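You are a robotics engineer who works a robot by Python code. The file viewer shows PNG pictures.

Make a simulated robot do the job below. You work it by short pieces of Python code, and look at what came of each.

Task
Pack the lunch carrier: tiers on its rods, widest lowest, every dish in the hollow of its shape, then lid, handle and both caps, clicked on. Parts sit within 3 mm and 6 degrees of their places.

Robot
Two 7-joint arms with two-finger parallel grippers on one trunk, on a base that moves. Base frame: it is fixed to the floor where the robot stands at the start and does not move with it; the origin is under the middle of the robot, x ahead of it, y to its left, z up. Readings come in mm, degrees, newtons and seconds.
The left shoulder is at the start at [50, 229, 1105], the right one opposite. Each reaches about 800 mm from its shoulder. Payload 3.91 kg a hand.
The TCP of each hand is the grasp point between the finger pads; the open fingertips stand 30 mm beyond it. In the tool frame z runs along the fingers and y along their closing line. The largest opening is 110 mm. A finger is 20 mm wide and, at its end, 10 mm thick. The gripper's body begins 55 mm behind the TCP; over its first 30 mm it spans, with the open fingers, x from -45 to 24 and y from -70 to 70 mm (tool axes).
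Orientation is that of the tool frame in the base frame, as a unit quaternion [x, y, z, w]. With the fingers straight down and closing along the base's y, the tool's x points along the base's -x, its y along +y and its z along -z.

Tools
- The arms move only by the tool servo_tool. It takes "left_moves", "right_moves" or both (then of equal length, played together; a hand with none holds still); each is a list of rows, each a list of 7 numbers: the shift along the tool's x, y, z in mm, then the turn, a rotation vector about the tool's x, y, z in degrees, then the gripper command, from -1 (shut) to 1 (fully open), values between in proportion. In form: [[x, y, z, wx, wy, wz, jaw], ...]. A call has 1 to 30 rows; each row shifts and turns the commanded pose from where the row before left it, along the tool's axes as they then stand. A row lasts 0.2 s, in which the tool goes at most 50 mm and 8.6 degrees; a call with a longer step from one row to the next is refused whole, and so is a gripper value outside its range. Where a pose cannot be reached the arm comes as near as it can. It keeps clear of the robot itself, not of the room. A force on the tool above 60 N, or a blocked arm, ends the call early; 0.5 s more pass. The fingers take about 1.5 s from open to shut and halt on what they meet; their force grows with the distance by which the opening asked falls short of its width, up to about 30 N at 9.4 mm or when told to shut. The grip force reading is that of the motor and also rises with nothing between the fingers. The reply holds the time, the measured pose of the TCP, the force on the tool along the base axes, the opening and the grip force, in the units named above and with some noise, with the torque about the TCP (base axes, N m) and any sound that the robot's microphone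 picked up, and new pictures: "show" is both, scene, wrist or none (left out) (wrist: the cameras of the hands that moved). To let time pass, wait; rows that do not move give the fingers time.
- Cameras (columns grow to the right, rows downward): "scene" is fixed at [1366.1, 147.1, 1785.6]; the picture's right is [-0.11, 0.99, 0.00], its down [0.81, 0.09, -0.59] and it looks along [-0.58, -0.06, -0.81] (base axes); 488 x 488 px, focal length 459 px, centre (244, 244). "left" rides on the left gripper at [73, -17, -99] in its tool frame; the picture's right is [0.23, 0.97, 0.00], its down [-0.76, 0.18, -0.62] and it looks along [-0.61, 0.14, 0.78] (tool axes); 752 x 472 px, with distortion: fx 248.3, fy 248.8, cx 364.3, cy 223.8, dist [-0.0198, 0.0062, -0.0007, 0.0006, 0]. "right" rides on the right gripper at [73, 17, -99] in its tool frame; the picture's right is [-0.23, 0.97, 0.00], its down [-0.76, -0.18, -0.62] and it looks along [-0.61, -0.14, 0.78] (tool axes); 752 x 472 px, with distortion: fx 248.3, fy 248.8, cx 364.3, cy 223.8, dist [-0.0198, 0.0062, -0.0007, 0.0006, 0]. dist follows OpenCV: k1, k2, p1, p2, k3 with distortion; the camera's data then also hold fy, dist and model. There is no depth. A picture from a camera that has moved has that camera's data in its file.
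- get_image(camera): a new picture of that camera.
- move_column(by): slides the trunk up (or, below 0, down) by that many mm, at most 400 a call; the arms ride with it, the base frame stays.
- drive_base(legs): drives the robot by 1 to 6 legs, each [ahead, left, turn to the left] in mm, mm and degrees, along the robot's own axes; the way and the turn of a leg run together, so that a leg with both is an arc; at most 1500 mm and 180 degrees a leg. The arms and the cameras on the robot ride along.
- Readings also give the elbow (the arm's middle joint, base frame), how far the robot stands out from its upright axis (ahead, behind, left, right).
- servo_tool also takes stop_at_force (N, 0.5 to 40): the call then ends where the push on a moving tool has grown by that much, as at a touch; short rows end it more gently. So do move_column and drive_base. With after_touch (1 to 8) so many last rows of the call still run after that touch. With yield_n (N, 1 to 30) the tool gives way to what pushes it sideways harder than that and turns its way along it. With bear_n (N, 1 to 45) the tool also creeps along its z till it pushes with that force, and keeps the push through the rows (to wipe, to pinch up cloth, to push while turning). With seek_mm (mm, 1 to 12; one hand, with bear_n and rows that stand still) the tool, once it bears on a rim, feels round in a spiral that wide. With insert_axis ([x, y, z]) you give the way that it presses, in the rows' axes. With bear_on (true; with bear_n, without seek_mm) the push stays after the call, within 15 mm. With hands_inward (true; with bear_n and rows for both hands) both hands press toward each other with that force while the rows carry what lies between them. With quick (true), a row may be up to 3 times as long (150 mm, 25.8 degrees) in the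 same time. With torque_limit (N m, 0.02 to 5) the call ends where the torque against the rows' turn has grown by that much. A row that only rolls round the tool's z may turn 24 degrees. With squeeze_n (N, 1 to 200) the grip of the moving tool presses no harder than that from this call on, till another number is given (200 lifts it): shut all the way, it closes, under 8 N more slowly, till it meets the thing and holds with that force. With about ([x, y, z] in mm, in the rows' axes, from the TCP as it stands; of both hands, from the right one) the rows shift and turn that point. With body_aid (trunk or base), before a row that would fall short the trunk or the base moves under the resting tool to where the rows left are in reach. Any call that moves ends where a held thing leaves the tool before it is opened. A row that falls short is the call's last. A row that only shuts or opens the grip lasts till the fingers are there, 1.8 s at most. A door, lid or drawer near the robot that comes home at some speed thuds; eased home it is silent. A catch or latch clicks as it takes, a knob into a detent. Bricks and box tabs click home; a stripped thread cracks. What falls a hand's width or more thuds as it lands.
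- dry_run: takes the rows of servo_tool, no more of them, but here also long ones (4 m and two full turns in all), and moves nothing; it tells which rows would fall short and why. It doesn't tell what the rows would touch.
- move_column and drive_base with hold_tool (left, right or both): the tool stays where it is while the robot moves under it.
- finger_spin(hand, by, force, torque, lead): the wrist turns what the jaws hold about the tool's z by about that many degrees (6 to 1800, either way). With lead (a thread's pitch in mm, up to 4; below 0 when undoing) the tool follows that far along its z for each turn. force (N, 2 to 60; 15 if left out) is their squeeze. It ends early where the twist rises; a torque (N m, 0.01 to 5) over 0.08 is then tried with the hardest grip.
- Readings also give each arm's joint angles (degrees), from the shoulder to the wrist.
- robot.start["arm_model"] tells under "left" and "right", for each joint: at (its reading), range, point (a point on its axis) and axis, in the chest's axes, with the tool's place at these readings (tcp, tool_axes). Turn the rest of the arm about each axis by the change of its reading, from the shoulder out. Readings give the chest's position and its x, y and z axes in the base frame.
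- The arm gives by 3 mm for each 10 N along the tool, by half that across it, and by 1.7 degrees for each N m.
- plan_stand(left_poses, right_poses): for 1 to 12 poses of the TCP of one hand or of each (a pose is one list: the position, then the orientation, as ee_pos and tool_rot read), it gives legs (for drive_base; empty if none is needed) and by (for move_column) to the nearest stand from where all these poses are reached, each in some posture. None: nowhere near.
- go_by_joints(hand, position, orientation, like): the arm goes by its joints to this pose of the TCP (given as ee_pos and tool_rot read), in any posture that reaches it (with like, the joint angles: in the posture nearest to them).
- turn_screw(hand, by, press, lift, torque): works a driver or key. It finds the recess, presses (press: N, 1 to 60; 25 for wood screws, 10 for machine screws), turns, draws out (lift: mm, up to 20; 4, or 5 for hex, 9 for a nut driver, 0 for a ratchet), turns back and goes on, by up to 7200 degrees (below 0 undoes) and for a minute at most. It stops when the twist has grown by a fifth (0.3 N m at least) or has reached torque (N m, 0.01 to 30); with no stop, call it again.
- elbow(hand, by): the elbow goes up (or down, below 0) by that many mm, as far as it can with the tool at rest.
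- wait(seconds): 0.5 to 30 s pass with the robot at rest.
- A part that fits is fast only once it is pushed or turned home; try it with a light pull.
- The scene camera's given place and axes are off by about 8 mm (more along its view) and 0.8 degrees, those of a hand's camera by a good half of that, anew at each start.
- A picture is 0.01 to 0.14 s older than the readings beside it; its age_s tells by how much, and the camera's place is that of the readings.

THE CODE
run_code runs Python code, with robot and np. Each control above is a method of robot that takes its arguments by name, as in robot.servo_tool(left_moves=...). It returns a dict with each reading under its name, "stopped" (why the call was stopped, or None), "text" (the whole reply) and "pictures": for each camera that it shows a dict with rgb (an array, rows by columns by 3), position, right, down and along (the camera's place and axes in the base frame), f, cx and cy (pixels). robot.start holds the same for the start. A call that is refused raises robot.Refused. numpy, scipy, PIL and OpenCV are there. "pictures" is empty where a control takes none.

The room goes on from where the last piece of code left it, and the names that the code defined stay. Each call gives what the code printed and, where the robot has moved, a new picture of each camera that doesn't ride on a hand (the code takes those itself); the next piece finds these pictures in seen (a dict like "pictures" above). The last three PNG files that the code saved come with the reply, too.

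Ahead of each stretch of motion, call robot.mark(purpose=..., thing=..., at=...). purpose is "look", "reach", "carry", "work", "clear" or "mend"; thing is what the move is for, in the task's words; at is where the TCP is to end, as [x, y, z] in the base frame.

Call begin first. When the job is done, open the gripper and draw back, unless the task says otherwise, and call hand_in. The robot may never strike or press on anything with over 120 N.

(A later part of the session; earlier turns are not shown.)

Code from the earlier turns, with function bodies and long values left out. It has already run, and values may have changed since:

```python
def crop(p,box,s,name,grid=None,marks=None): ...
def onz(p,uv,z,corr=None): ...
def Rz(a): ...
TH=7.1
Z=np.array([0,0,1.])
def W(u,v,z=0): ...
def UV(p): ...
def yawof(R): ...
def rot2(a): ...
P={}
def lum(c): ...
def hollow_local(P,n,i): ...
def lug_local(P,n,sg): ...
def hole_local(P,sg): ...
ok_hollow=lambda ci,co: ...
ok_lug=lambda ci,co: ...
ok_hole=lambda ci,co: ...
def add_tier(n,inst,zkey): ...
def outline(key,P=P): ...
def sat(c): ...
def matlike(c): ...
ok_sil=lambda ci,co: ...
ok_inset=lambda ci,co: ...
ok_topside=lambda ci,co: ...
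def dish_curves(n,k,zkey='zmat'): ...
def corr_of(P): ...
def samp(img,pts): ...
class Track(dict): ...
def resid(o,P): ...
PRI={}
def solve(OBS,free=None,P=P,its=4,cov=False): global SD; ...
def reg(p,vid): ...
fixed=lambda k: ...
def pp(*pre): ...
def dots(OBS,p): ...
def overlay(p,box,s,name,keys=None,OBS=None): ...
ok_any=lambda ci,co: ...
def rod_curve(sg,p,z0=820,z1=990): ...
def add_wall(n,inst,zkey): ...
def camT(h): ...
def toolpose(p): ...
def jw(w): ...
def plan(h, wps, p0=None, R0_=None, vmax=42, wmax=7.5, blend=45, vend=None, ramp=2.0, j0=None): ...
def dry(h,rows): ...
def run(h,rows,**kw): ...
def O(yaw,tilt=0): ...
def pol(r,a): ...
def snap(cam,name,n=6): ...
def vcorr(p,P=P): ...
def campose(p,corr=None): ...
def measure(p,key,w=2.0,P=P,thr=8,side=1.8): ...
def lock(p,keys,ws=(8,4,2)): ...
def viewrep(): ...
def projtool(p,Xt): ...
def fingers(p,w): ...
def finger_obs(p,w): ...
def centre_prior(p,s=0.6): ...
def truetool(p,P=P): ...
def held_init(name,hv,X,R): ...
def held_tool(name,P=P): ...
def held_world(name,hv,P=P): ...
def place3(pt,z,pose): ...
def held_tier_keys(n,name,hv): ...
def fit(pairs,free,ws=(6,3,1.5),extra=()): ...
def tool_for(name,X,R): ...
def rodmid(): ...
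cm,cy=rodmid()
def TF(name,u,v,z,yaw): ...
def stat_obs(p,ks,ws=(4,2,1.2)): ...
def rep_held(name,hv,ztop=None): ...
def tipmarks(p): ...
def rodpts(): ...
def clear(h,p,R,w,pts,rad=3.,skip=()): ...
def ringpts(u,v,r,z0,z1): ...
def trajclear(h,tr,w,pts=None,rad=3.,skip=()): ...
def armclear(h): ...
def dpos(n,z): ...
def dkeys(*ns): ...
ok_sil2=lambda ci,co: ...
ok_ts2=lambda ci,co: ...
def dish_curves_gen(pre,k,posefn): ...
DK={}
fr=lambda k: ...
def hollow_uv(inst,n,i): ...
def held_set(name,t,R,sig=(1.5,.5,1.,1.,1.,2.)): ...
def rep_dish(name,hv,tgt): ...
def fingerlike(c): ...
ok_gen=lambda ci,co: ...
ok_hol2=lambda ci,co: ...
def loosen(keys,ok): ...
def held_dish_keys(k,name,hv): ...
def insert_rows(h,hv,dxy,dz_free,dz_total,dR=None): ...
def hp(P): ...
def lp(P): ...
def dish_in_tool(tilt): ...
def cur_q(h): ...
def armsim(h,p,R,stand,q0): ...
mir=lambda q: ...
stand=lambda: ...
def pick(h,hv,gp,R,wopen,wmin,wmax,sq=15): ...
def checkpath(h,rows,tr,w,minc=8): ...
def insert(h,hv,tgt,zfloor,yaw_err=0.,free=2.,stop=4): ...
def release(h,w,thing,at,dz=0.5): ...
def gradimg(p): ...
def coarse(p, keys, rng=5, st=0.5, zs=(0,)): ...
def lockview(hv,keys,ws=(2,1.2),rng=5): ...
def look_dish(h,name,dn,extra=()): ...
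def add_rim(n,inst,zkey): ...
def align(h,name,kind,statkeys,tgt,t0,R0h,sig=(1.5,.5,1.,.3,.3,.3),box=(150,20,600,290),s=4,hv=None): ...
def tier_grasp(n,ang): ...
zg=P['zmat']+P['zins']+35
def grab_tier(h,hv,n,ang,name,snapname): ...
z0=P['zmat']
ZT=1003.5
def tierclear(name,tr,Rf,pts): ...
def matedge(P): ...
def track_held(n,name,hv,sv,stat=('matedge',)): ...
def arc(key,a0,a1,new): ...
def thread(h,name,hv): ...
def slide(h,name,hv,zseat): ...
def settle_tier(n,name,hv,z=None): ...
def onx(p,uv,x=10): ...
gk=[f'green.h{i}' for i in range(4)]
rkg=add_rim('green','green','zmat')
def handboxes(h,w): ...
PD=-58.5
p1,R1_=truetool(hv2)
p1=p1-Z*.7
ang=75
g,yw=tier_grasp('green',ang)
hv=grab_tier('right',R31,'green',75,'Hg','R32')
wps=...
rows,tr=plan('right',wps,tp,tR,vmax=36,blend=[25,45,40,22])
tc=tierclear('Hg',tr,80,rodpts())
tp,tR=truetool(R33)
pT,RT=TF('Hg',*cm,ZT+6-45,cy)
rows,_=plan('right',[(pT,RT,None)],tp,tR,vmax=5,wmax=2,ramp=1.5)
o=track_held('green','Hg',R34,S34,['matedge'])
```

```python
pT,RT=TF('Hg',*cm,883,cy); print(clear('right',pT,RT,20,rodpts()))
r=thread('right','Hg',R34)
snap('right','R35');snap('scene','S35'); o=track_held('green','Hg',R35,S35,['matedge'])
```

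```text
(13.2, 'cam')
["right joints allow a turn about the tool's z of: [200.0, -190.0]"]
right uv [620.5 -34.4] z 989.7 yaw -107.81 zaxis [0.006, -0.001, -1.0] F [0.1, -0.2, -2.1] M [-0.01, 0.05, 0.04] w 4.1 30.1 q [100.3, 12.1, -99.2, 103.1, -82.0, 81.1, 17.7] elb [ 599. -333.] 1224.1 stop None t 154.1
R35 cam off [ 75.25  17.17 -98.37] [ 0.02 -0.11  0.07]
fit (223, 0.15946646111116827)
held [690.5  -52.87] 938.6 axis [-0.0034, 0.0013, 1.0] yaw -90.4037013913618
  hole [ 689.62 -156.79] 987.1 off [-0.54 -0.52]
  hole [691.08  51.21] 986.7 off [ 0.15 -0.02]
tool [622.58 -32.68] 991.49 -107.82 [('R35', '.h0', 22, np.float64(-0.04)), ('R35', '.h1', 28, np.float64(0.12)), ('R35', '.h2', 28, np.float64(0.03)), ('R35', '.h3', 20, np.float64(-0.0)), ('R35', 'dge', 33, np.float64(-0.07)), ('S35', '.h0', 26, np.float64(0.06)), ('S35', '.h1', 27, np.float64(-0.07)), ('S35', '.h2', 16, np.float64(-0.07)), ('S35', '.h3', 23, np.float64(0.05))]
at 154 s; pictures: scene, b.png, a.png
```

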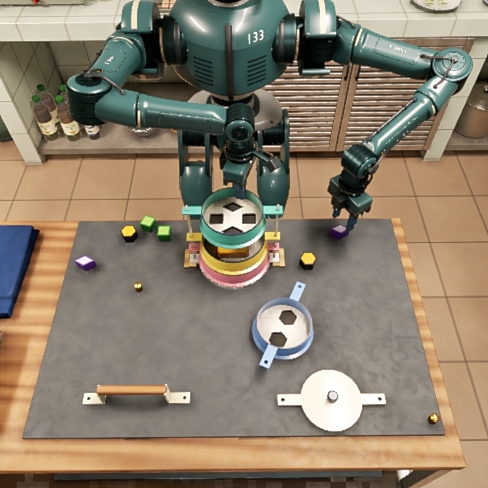

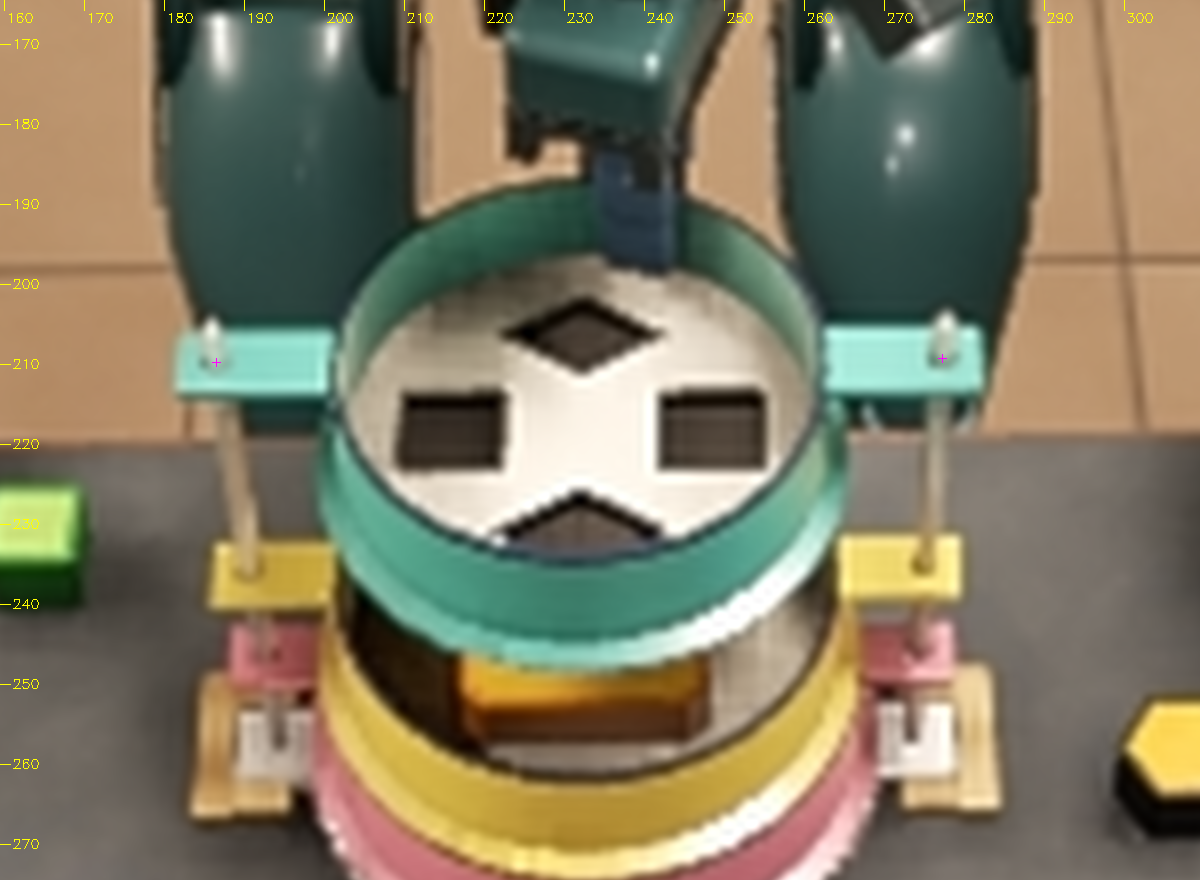

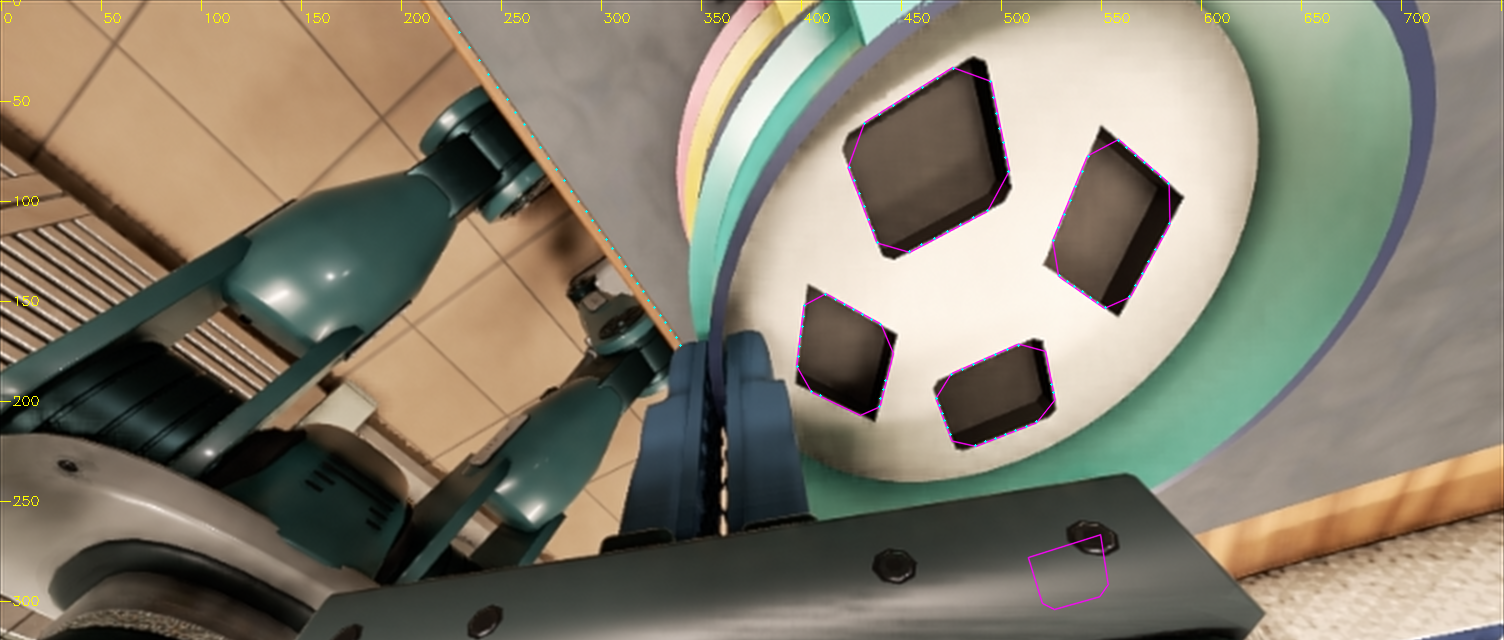

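```python
slide('right','Hg',R35,887)
snap('right','R36');snap('scene','S36'); o=track_held('green','Hg',R36,S36,['matedge'])
crop(S36,(160,180,310,300),8,'b.png',10)
```

```text
["right joints allow a turn about the tool's z of: [150.0, -190.0]"]
right uv [619.9 -34.5] z 950.0 yaw -107.24 zaxis [-0.002, -0.001, -1.0] F [0.9, 0.4, -0.9] M [0.04, 0.11, -0.06] w 4.1 30.5 q [96.3, 11.5, -102.5, 102.6, -86.2, 77.8, 17.6] elb [ 601. -326.] 1202.7 stop None t 155.5
["right joints allow a turn about the tool's z of: [150.0, -190.0]", "stopped in row 5 (right hand): the force on the tool changed by as much as was asked; the commanded pose now lies on the row's line, as far along as the tool got"]
right uv [621.1 -36.4] z 936.1 yaw -107.24 zaxis [-0.0, -0.003, -1.0] F [-0.6, -1.0, -1.0] M [0.1, -0.07, -0.01] w 4.1 29.8 q [94.9, 11.4, -103.7, 102.4, -87.9, 76.6, 17.7] elb [ 601. -328.] 1197.0 stop stopped in row 5 (right hand): the force on the tool changed by as much as was asked; the commanded pose now lies on the row's line, as far along as the tool got t 157.2
R36 cam off [ 75.18  17.51 -96.81] [ 0.    0.2  -0.04]
fit (219, 0.14965027706000542)
held [690.57 -53.37] 883.29 axis [0.0009, -0.0027, 1.0] yaw -89.82508455572017
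  hole [ 690.91 -157.51] 931.3 off [ 0.75 -1.24]
  hole [690.28  50.49] 931.9 off [-0.65 -0.74]
tool [622.66 -34.08] 936.47 -107.17 [('R36', '.h0', 23, np.float64(-0.02)), ('R36', '.h1', 26, np.float64(0.1)), ('R36', '.h2', 27, np.float64(0.04)), ('R36', '.h3', 20, np.float64(-0.01)), ('R36', 'dge', 31, np.float64(-0.03)), ('S36', '.h0', 25, np.float64(-0.04)), ('S36', '.h1', 28, np.float64(0.02)), ('S36', '.h2', 17, np.float64(0.16)), ('S36', '.h3', 22, np.float64(0.04))]
at 157 s; pictures: scene, a.png, b.png
```

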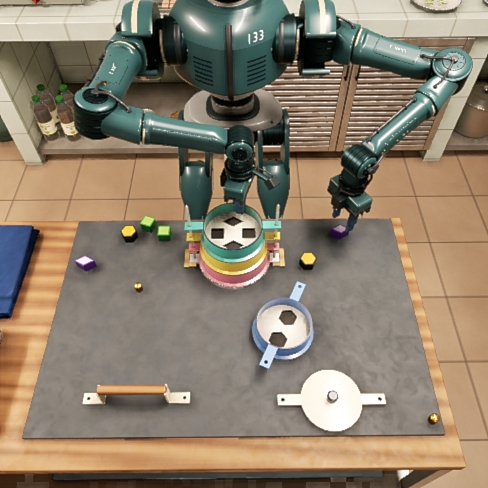

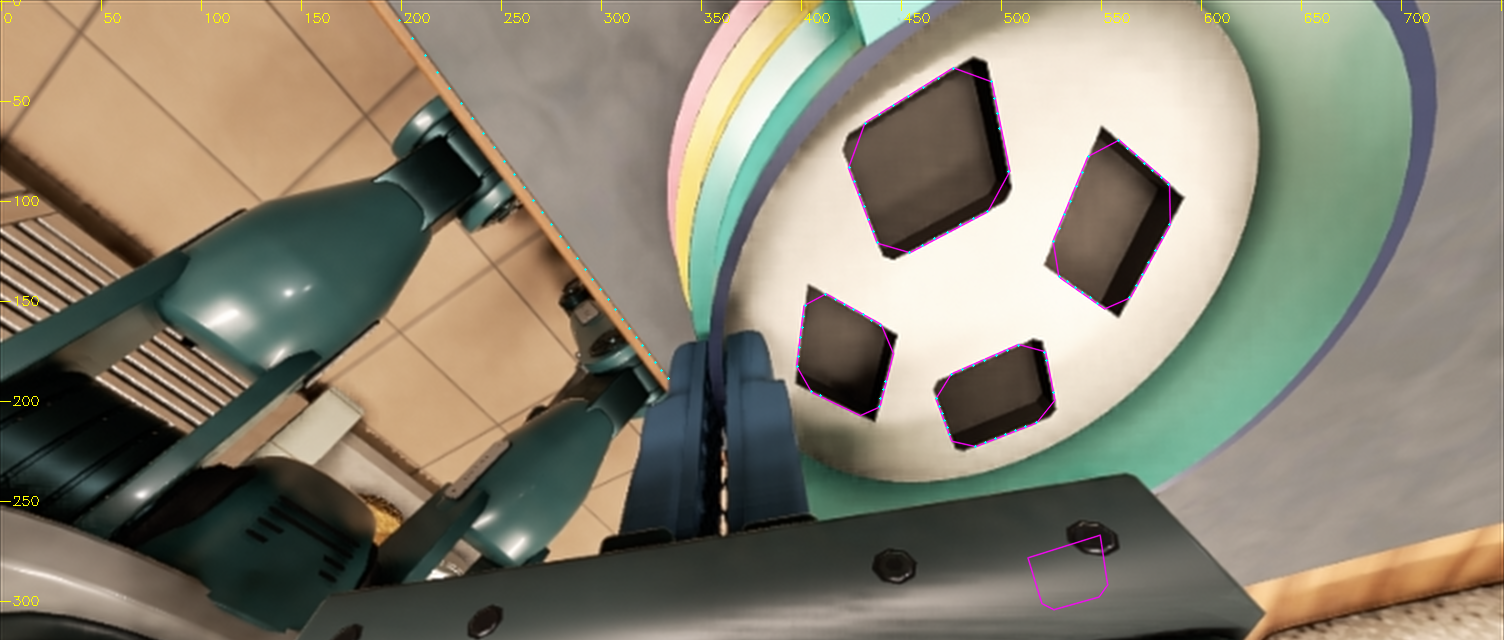

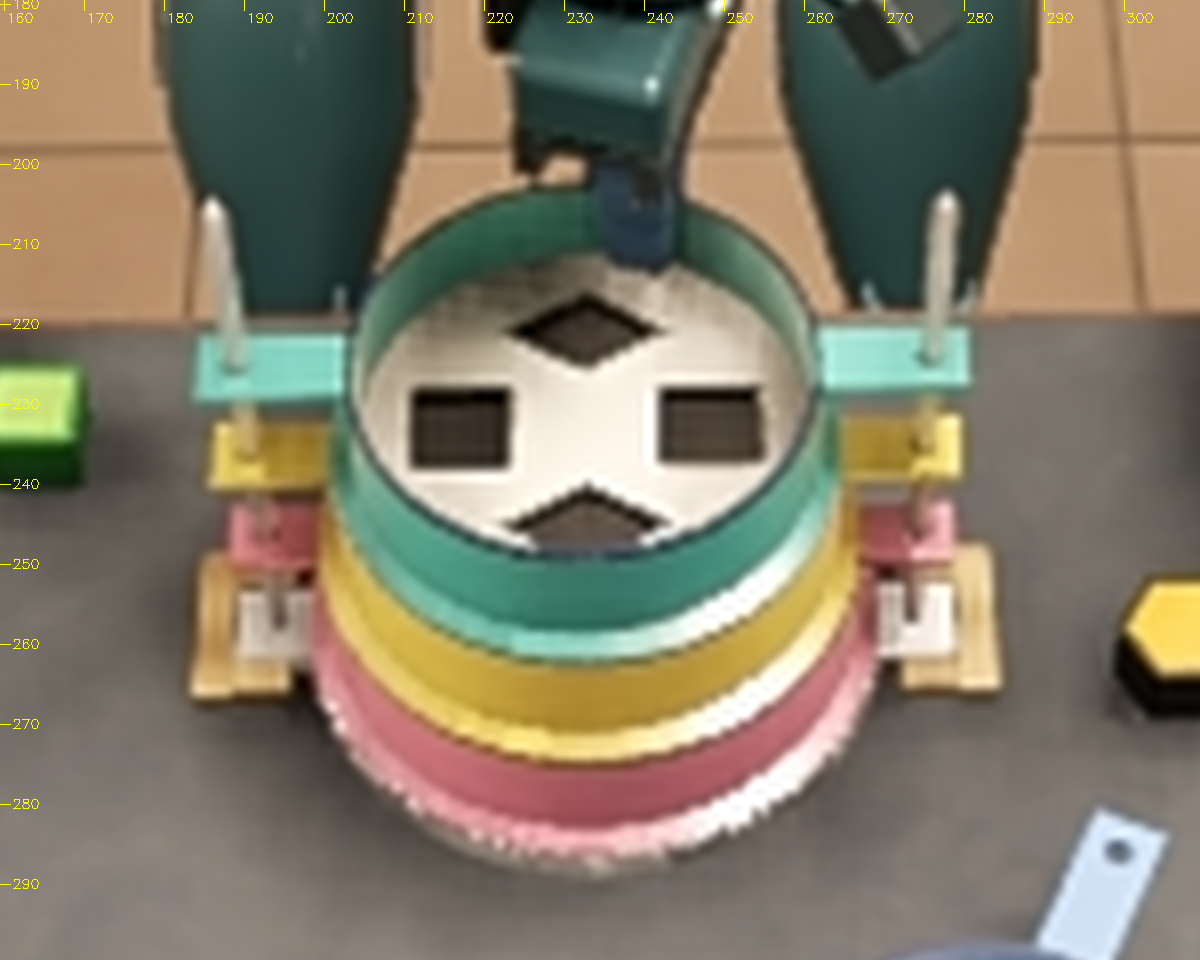

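```python
for z in (915,920,925,930,935,940): print(z,UV(onz(S6,(264.5,202.8),z)),end='; ')
print(truetool(R6)[0][2])
ckg,rkg2=settle_tier('green','Hg',R36)
p1,R1_=truetool(R36); p1=p1-Z*.5
release('right',20,'third (green) tier',p1+Z*55,0.5)
o=fit([(R28,DK['diaR']),(R7,DK['diaR'])],lambda k:k.startswith('diaR.'),(3,2,1.2)); pp('diaR')
pre=dpos('diaR',876); Rd=O(PD+P['diaR.yaw']-90)
rows,tr=plan('right',[(p1+Z*52,None,20,25),(W(594,-130,985),O(-92),44),(W(620,-330,950),O(-70),44),(pre+Z*24+W(-8,10),Rd,44),(pre,None,44,22)],p1,R1_,vmax=44,blend=[22,45,45,12])
checkpath('right',rows,tr,44)
robot.mark(purpose='reach',thing='right diamond (purple) dish',at=dpos('diaR',833).tolist())
r=run('right',rows)
hv,o=look_dish('right','R37','diaR'); o=fit([(hv,DK['diaR'])],lambda k:k.startswith(('R37.d','diaR.yaw','dia.s','dia.H','dia.in')),(2,1.2)); pp('dia'); a=overlay(hv,(300,100,430,220),7,'a.png',DK['diaR'],o)
hv,o=look_dish('left','L37','diaL'); o=fit([(hv,DK['diaL'])],lambda k:k.startswith(('L37.d','diaL.yaw')),(2,1.2)); pp('diaL'); overlay(hv,(300,100,430,220),7,'b.png',DK['diaL'],o)
snap('scene','S37'); PRI['c_green.z']=(883.2,0.5); o=fit([(S37,ckg)],lambda k:k.startswith('c_green.'),(2,1.2)); pp('c_green')
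```

```text
915 [607.72  26.93]; 920 [612.12  26.63]; 925 [616.52  26.33]; 930 [620.92  26.03]; 935 [625.33  25.74]; 940 [629.73  25.44]; 846.156068166131
["right joints allow a turn about the tool's z of: [150.0, -190.0]"]
right uv [621.4 -35.2] z 934.6 yaw -107.24 zaxis [-0.0, -0.003, -1.0] F [0.4, -0.3, 0.5] M [0.01, -0.02, 0.01] w 20.3 0.0 q [94.8, 11.3, -103.8, 102.3, -88.0, 76.6, 17.7] elb [ 605. -325.] 1193.5 stop None t 157.9
fit (105, 0.28537207911382517)
{'diaR.u': 708.84, 'diaR.v': -437.01, 'diaR.yaw': 90.2}
15 every row is in reach (18.7, 'cam', [623.0, -34.0], 942)
arm clr [218, 131] [  91.   63. -111.   92.  -90.   70.  -93.]
["right joints allow a turn about the tool's z of: [260.0, -80.0]"]
right uv [ 704.8 -436.6] z 874.2 yaw -58.28 zaxis [0.001, -0.003, -1.0] F [0.6, 0.4, 0.6] M [0.03, 0.02, 0.0] w 44.3 0.1 q [89.8, 64.2, -110.0, 92.9, -91.2, 69.8, -92.5] elb [ 449. -557.] 1165.8 stop None t 161.4
R37 cam off [ 74.04  17.46 -98.51] [-0.01  0.11 -0.01]
fit (56, 0.13781173449322243)
coarse [-0.5 -1.   0. ] tool [ 705.25 -435.02] 874.59 -58.26 sd [np.float64(0.16), np.float64(0.18), np.float64(0.43)]
fit (56, 0.10053095313541777)
{'dia.s0': 49.23, 'dia.h0': 54.83, 'dia.s1': 30.28, 'dia.h1': 33.72, 'dia.H': 29.04, 'diaR.u': 708.84, 'diaR.v': -437.01, 'diaR.yaw': 89.89, 'diaL.u': 615.42, 'diaL.v': 232.17, 'diaL.yaw': 90.09, 'dia.in': 0.79}
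L37 cam off [ 73.46 -18.86 -98.14] [-0.06 -0.07 -0.11]
fit (52, 0.2165680037485876)
coarse [-1.   0.5  1. ] tool [615.96 232.57] 873.62 -58.68 sd [np.float64(0.17), np.float64(0.21), np.float64(0.52)]
fit (51, 0.21256226340960424)
{'diaL.u': 615.42, 'diaL.v': 232.17, 'diaL.yaw': 89.83}
fit (100, 0.15639119291277068)
{'c_green.u': 690.45, 'c_green.v': -53.44, 'c_green.z': 883.26, 'c_green.yaw': -89.39}
at 161 s; pictures: scene, a.png, b.png
```

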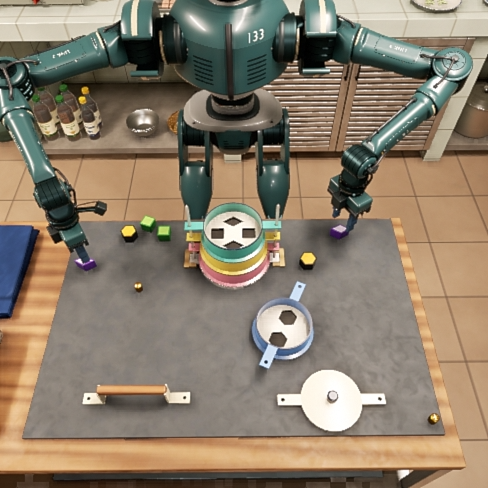

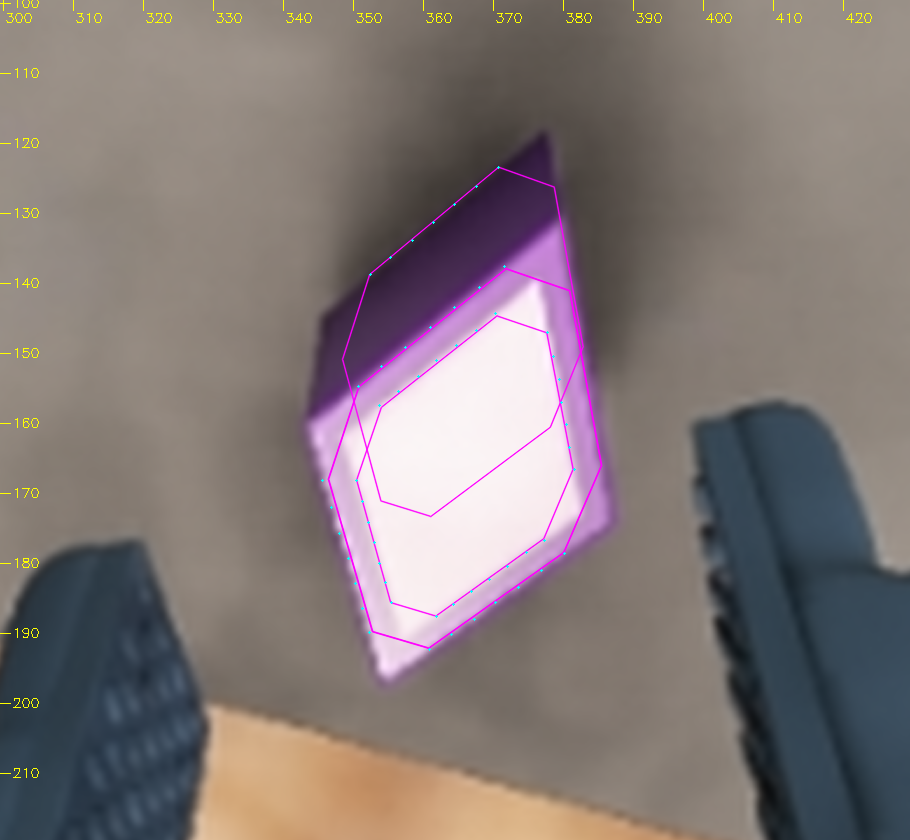

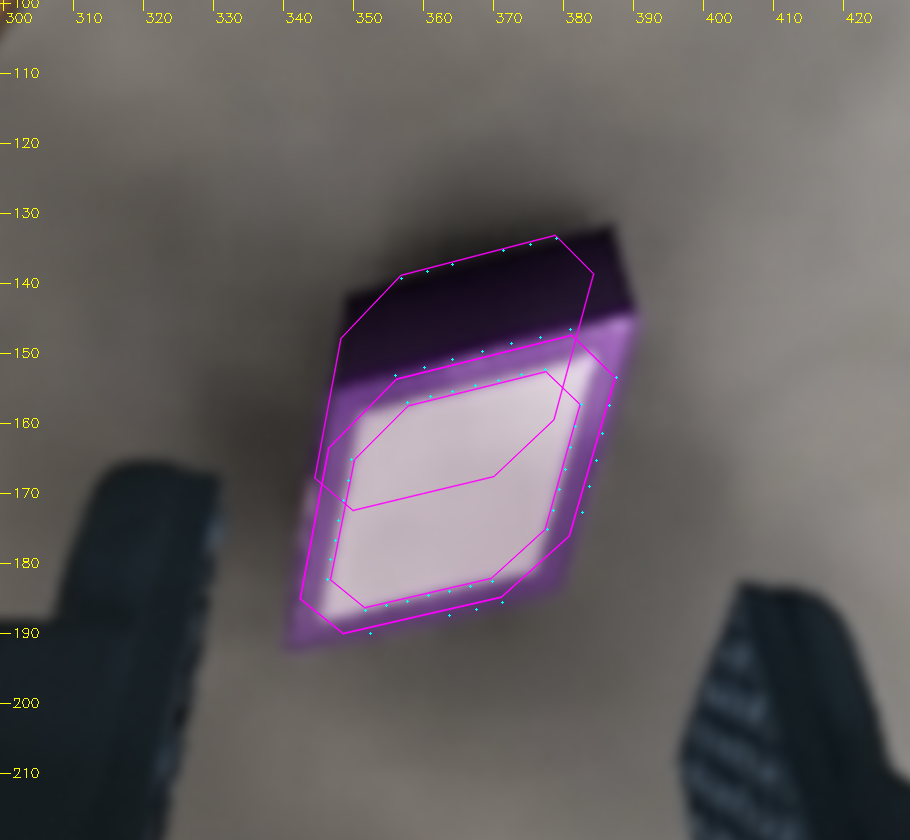

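```python
_hb=handboxes
def handboxes(h,w):
    b=_hb(h,w); a,c=b['cam']; b['cam']=(a,(c[0],c[1],-92)); return b
hs=[hollow_uv('c_green','green',i) for i in range(4)]; print(hs)
zf=P['c_green.z']+6.5; yy=P['c_green.yaw']+90; GD=44.5
NA=np.degrees(np.arctan2(33.72,54.83)); print(NA)
gp=dpos('diaL',P['zmat']+GD); Rd=O(NA-90+P['diaL.yaw']-90); Rs=O(NA-90+yy); seat=W(*hs[2],zf+GD)
print(clear('left',seat,Rs,34,ringpts(P['c_green.u'],P['c_green.v'],68.7,zf+10,zf+42.2),0),clear('left',seat,Rs,34,rodpts()))
robot.mark(purpose='reach',thing='left diamond (purple) dish',at=gp.tolist())
pick('left',L37,gp,Rd,38,22,30)
wps=[(gp+Z*62+W(0,-6),None,None,28),(W(614,90,985),Rs),(W(640,-15,996),None),(W(*hs[2],994),None,None,30),(seat+Z*17,None,None,18)]
rows,tr=plan('left',wps,gp,Rd,vmax=40,blend=[25,45,40,14]); checkpath('left',rows,tr,52)
robot.mark(purpose='carry',thing='left diamond (purple) dish',at=seat.tolist())
r=run('left',rows)
RD=O(NA-90).T@Rz(TH+90)
_held_dish_keys=held_dish_keys
def held_dish_keys(k,name,hv):
    ks=_held_dish_keys(k,name,hv); return [x for x in ks if not (k in('dia','hex') and x.endswith('.tb'))]
hv=align('left','L38','dia',ckg+rkg2,hs[2],[0,0,GD],RD,sig=(1.5,.5,1.2,.3,.4,1.5),box=(220,40,520,260),s=6); print(yy+90)
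```

```text
[array([690.9 , -91.47]), array([690.12, -15.52]), array([727.43, -53.15]), array([653.58, -53.81])]
31.591174509411708
(0.0, 'f+') (33.8, 'cam')
pick clr (145.1, 'back', [616.0, 233.0], 870)
["left joints allow a turn about the tool's z of: [170.0, -180.0]"]
left uv [614.6 231.7] z 835.1 yaw -58.8 zaxis [0.002, 0.004, -1.0] F [0.5, 0.2, -0.2] M [0.03, 0.02, -0.01] w 26.5 14.0 q [84.8, 64.0, -113.9, 115.5, 74.3, -65.6, -3.5] elb [442. 443.] 1155.7 stop None t 163.5
17 every row is in reach (20.7, 'f+', [627.0, 38.0], 990)
arm clr [208, 115] [  93.   12. -100.   81.   95.  -81.   11.]
["left joints allow a turn about the tool's z of: [180.0, -160.0]"]
left uv [725.5 -53.7] z 952.7 yaw -57.67 zaxis [-0.002, 0.001, -1.0] F [-0.3, -0.4, -0.9] M [0.0, 0.02, -0.02] w 26.5 13.8 q [93.3, 11.7, -99.9, 81.3, 94.8, -81.4, 11.0] elb [601. 217.] 1186.2 stop None t 167.3
L38 cam off [ 75.13 -16.91 -99.35] [ 0.11 -0.12  0.09]
fit (184, 0.16388114572227938)
coarse [-2.  -1.5  0. ] tool [727.52 -51.98] 952.78 -57.6 sd [np.float64(0.12), np.float64(0.13), np.float64(0.06)]
fit (40, 0.08958157563293413)
in hand [-0.43  0.02 44.88] [-0.16, -0.59, 0.05] dish [727.67 -52.4 ] 907.9 axis [-0.007, 0.008, 1.0] yaw 90.75 off [0.24 0.75] tool [727.52 -51.98] 952.78
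90.60640267417413
at 167 s; pictures: scene, a.png
```

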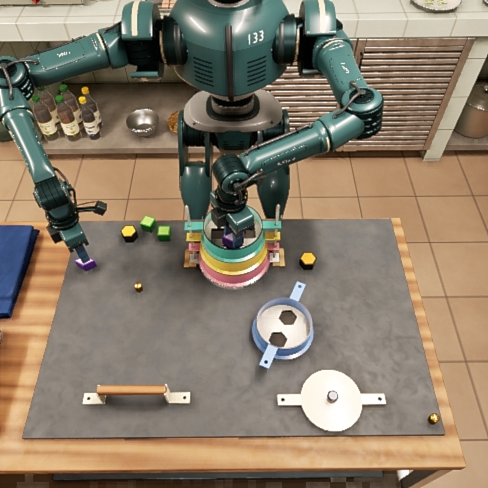

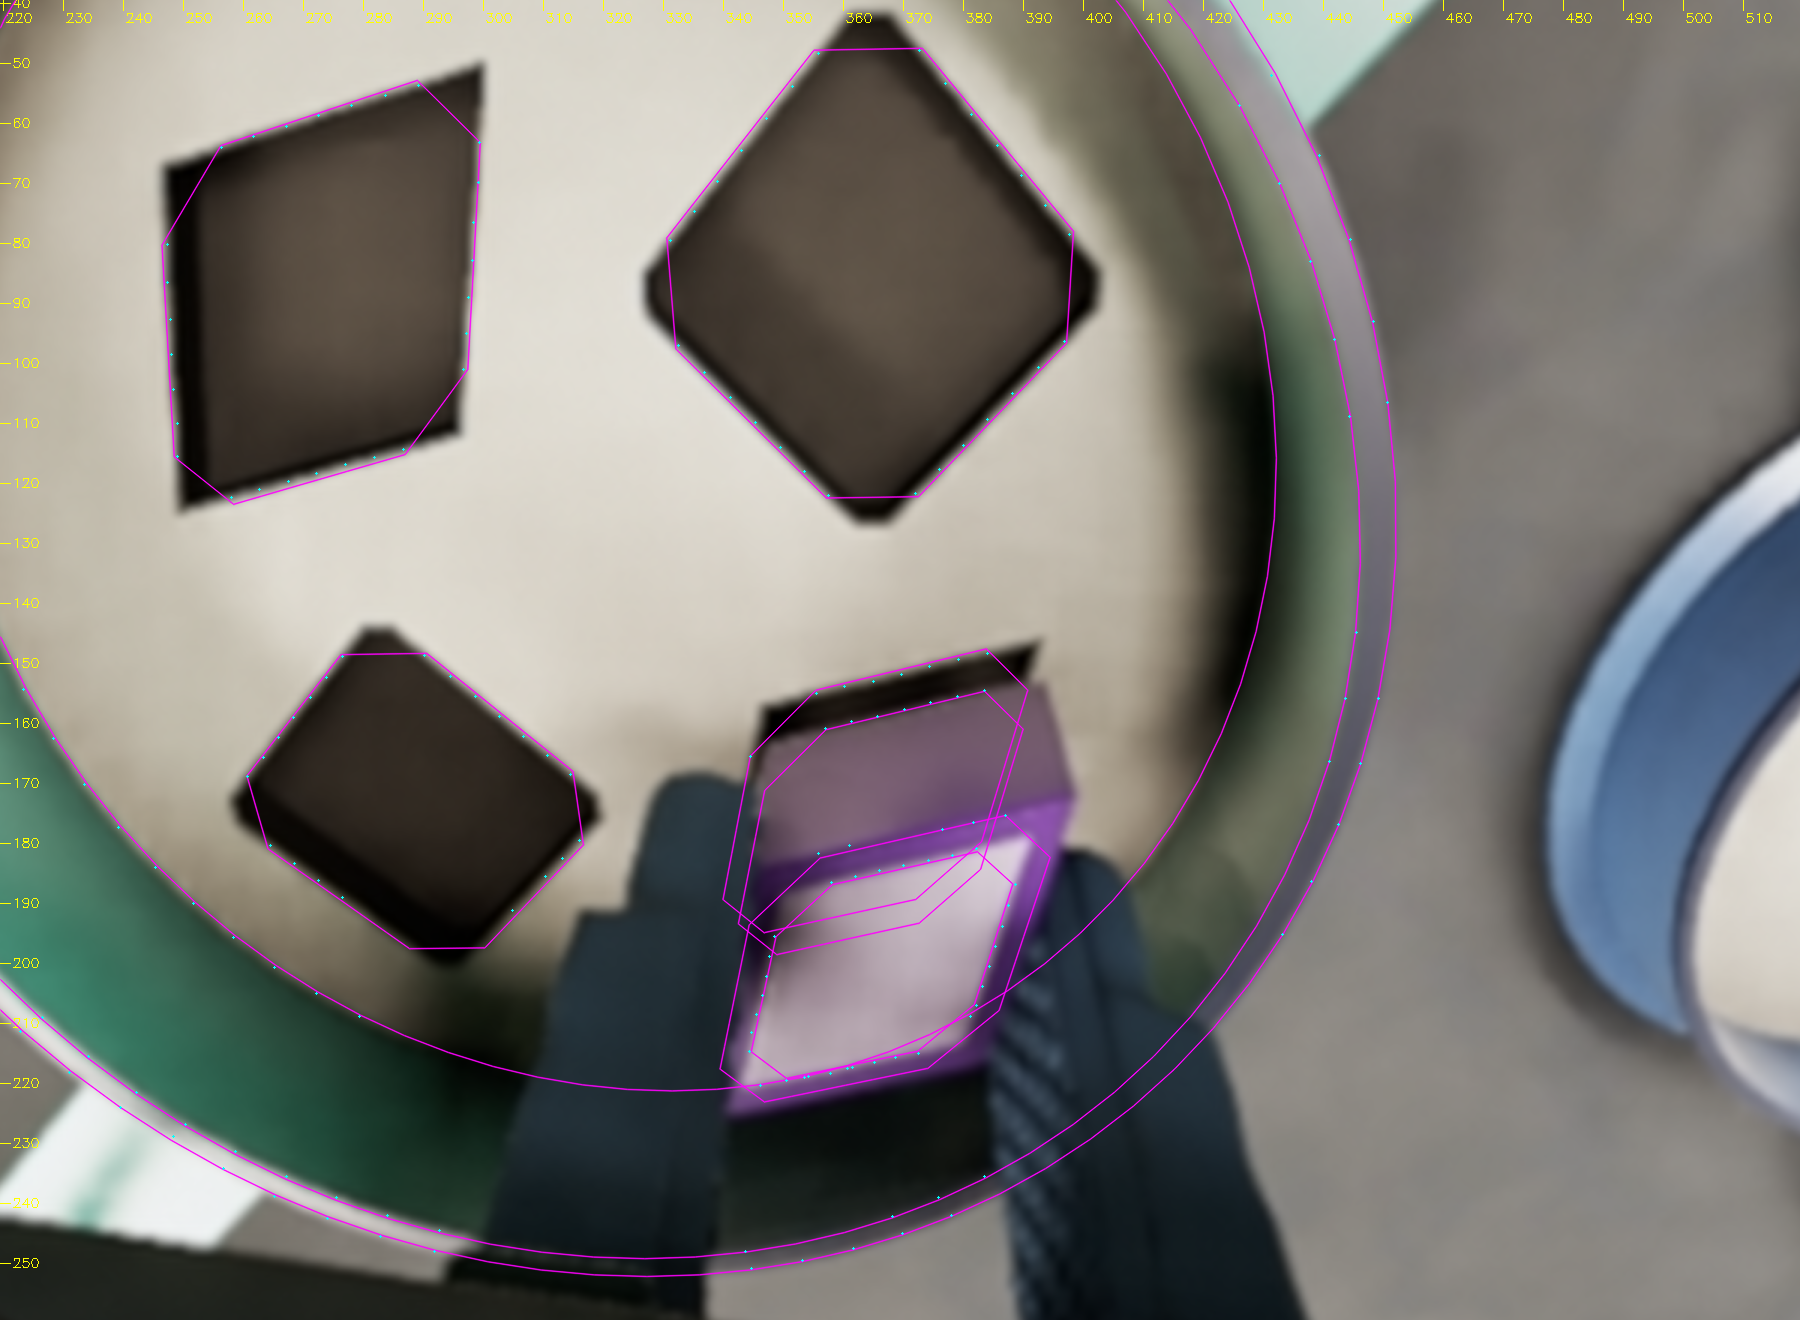

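```python
left=insert('left',hv,hs[2],zf,free=3)
hv2=align('left','L39','dia',[ckg[0],ckg[1],ckg[3]]+rkg2,hs[2],[-.4,0,44.9],RD,sig=(1.5,.5,1.2,.3,.4,1.5),box=(220,40,520,260),s=4)
```

```text
corr [-0.18 -0.84] down 19.630795891031084
["left joints allow a turn about the tool's z of: [180.0, -160.0]", "stopped in row 8 (left hand): the force on the tool changed by as much as was asked; the commanded pose now lies on the row's line, as far along as the tool got"]
left uv [727.2 -53.7] z 937.8 yaw -57.77 zaxis [-0.003, -0.001, -1.0] F [0.3, 0.0, 0.6] M [0.02, -0.05, -0.01] w 26.5 13.6 q [92.3, 11.2, -101.7, 80.9, 94.2, -79.2, 11.0] elb [603. 214.] 1181.1 stop stopped in row 8 (left hand): the force on the tool changed by as much as was asked; the commanded pose now lies on the row's line, as far along as the tool got t 169.6
went 14.9 left to floor 3.2
L39 cam off [ 74.71 -19.54 -97.48] [-0.07 -0.04  0.  ]
fit (139, 0.20570323483548109)
coarse [-0.5 -0.5  0. ] tool [726.99 -52.99] 937.07 -57.64 sd [np.float64(0.11), np.float64(0.13), np.float64(0.06)]
fit (34, 0.16880792015623206)
in hand [-2.34 -0.33 43.49] [0.11, 0.5, -0.64] dish [727.9  -55.16] 893.58 axis [0.008, -0.005, 1.0] yaw 91.41 off [ 0.47 -2.01] tool [726.99 -52.99] 937.07
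at 170 s; pictures: scene, a.png
```

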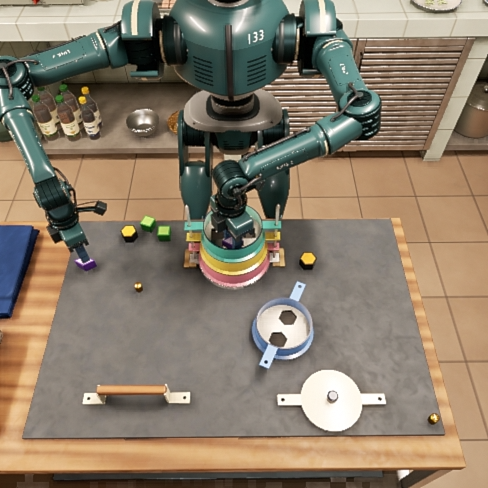

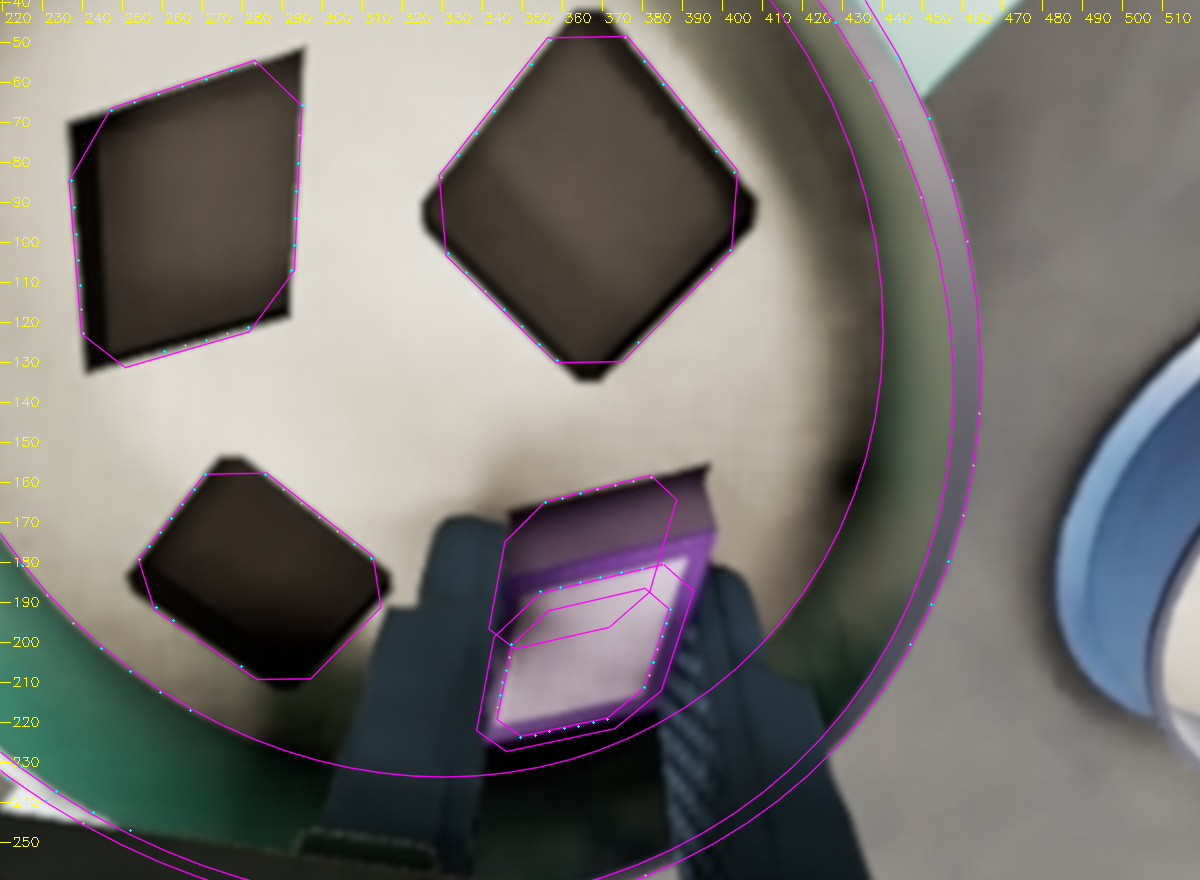

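```python
p1,R1_=truetool(hv2)
park=W(800,175,985)
release('left',31.5,'left diamond (purple) dish',park,0.)
rows,tr=plan('left',[(p1+Z*55,None,31.5,25),(W(775,0,1030),O(-52),36),(W(795,110,1020),O(-47.5),36),(park,None,36)],p1,R1_,vmax=44,blend=[22,35,35])
checkpath('left',rows,tr,36); r=run('left',rows)
gp=dpos('diaR',P['zmat']+GD); Rd=O(NA-90+P['diaR.yaw']-90); seat=W(*hs[3],zf+GD)
robot.mark(purpose='reach',thing='right diamond (purple) dish',at=gp.tolist())
pick('right',R37,gp,Rd,38,22,30)
wps=[(gp+Z*62+W(-3,6),None,None,28),(W(618,-200,985),Rs),(W(622,-95,996),None),(W(*hs[3],994),None,None,30),(seat+Z*17,None,None,18)]
rows,tr=plan('right',wps,gp,Rd,vmax=40,blend=[25,45,25,14]); checkpath('right',rows,tr,52)
robot.mark(purpose='carry',thing='right diamond (purple) dish',at=seat.tolist())
r=run('right',rows)
hv=align('right','R40','dia',[ckg[0],ckg[1],ckg[3]]+rkg2,hs[3],[0,0,GD],RD,sig=(1.5,.5,1.2,.3,.4,1.5),box=(260,40,560,260),s=6); print(yy+90)
```

```text
["left joints allow a turn about the tool's z of: [180.0, -160.0]"]
left uv [727.2 -53.7] z 937.8 yaw -57.77 zaxis [-0.003, -0.001, -1.0] F [-0.1, -0.9, -0.2] M [0.0, 0.0, 0.02] w 31.6 0.2 q [92.3, 11.2, -101.7, 80.9, 94.2, -79.3, 11.0] elb [603. 214.] 1181.1 stop None t 170.3
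11 every row is in reach (39.3, 'cam', [727.0, -53.0], 942)
arm clr [205, 108] [  97.   37. -101.   76.   97.  -85.  -10.]
["left joints allow a turn about the tool's z of: [160.0, -180.0]"]
left uv [798.6 173.7] z 986.1 yaw -47.7 zaxis [-0.002, 0.001, -1.0] F [-0.5, 0.1, -0.9] M [0.02, 0.0, -0.01] w 35.7 0.0 q [96.3, 36.9, -99.4, 76.3, 96.2, -85.8, -9.4] elb [552. 343.] 1196.8 stop None t 173.0
pick clr (180.2, 'cam', [706.0, -436.0], 871)
["right joints allow a turn about the tool's z of: [260.0, -70.0]"]
right uv [ 709.4 -437.3] z 834.3 yaw -58.44 zaxis [0.001, -0.003, -1.0] F [0.5, -0.3, -0.2] M [0.02, -0.02, -0.01] w 26.7 14.3 q [86.7, 61.4, -112.7, 89.0, -91.3, 64.4, -93.2] elb [ 465. -549.] 1152.2 stop None t 175.2
18 every row is in reach (28.1, 'f+', [620.0, -167.0], 988)
arm clr [232, 125] [  97.   14. -103.   99.  -85.   78.  -39.]
["right joints allow a turn about the tool's z of: [210.0, -130.0]"]
right uv [653.5 -53.9] z 952.3 yaw -57.92 zaxis [0.004, 0.003, -1.0] F [-0.2, 0.5, 0.2] M [0.02, 0.01, 0.0] w 26.7 14.5 q [96.0, 14.7, -102.6, 99.1, -86.1, 78.2, -38.5] elb [ 601. -346.] 1200.2 stop None t 179.3
R40 cam off [ 72.65  17.33 -96.53] [ 0.05 -0.05 -0.08]
fit (115, 0.2307136025070687)
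coarse [-1.  0.  0.] tool [654.22 -54.  ] 951.94 -57.78 sd [np.float64(0.13), np.float64(0.13), np.float64(0.07)]
fit (42, 0.2985758371317767)
in hand [-0.33  0.28 45.96] [0.0, 0.24, -0.09] dish [654.78 -54.09] 905.98 axis [-0.0, -0.005, 1.0] yaw 90.72 off [ 1.2  -0.28] tool [654.22 -54.  ] 951.94
90.60640267417413
at 179 s; pictures: scene, a.png
```

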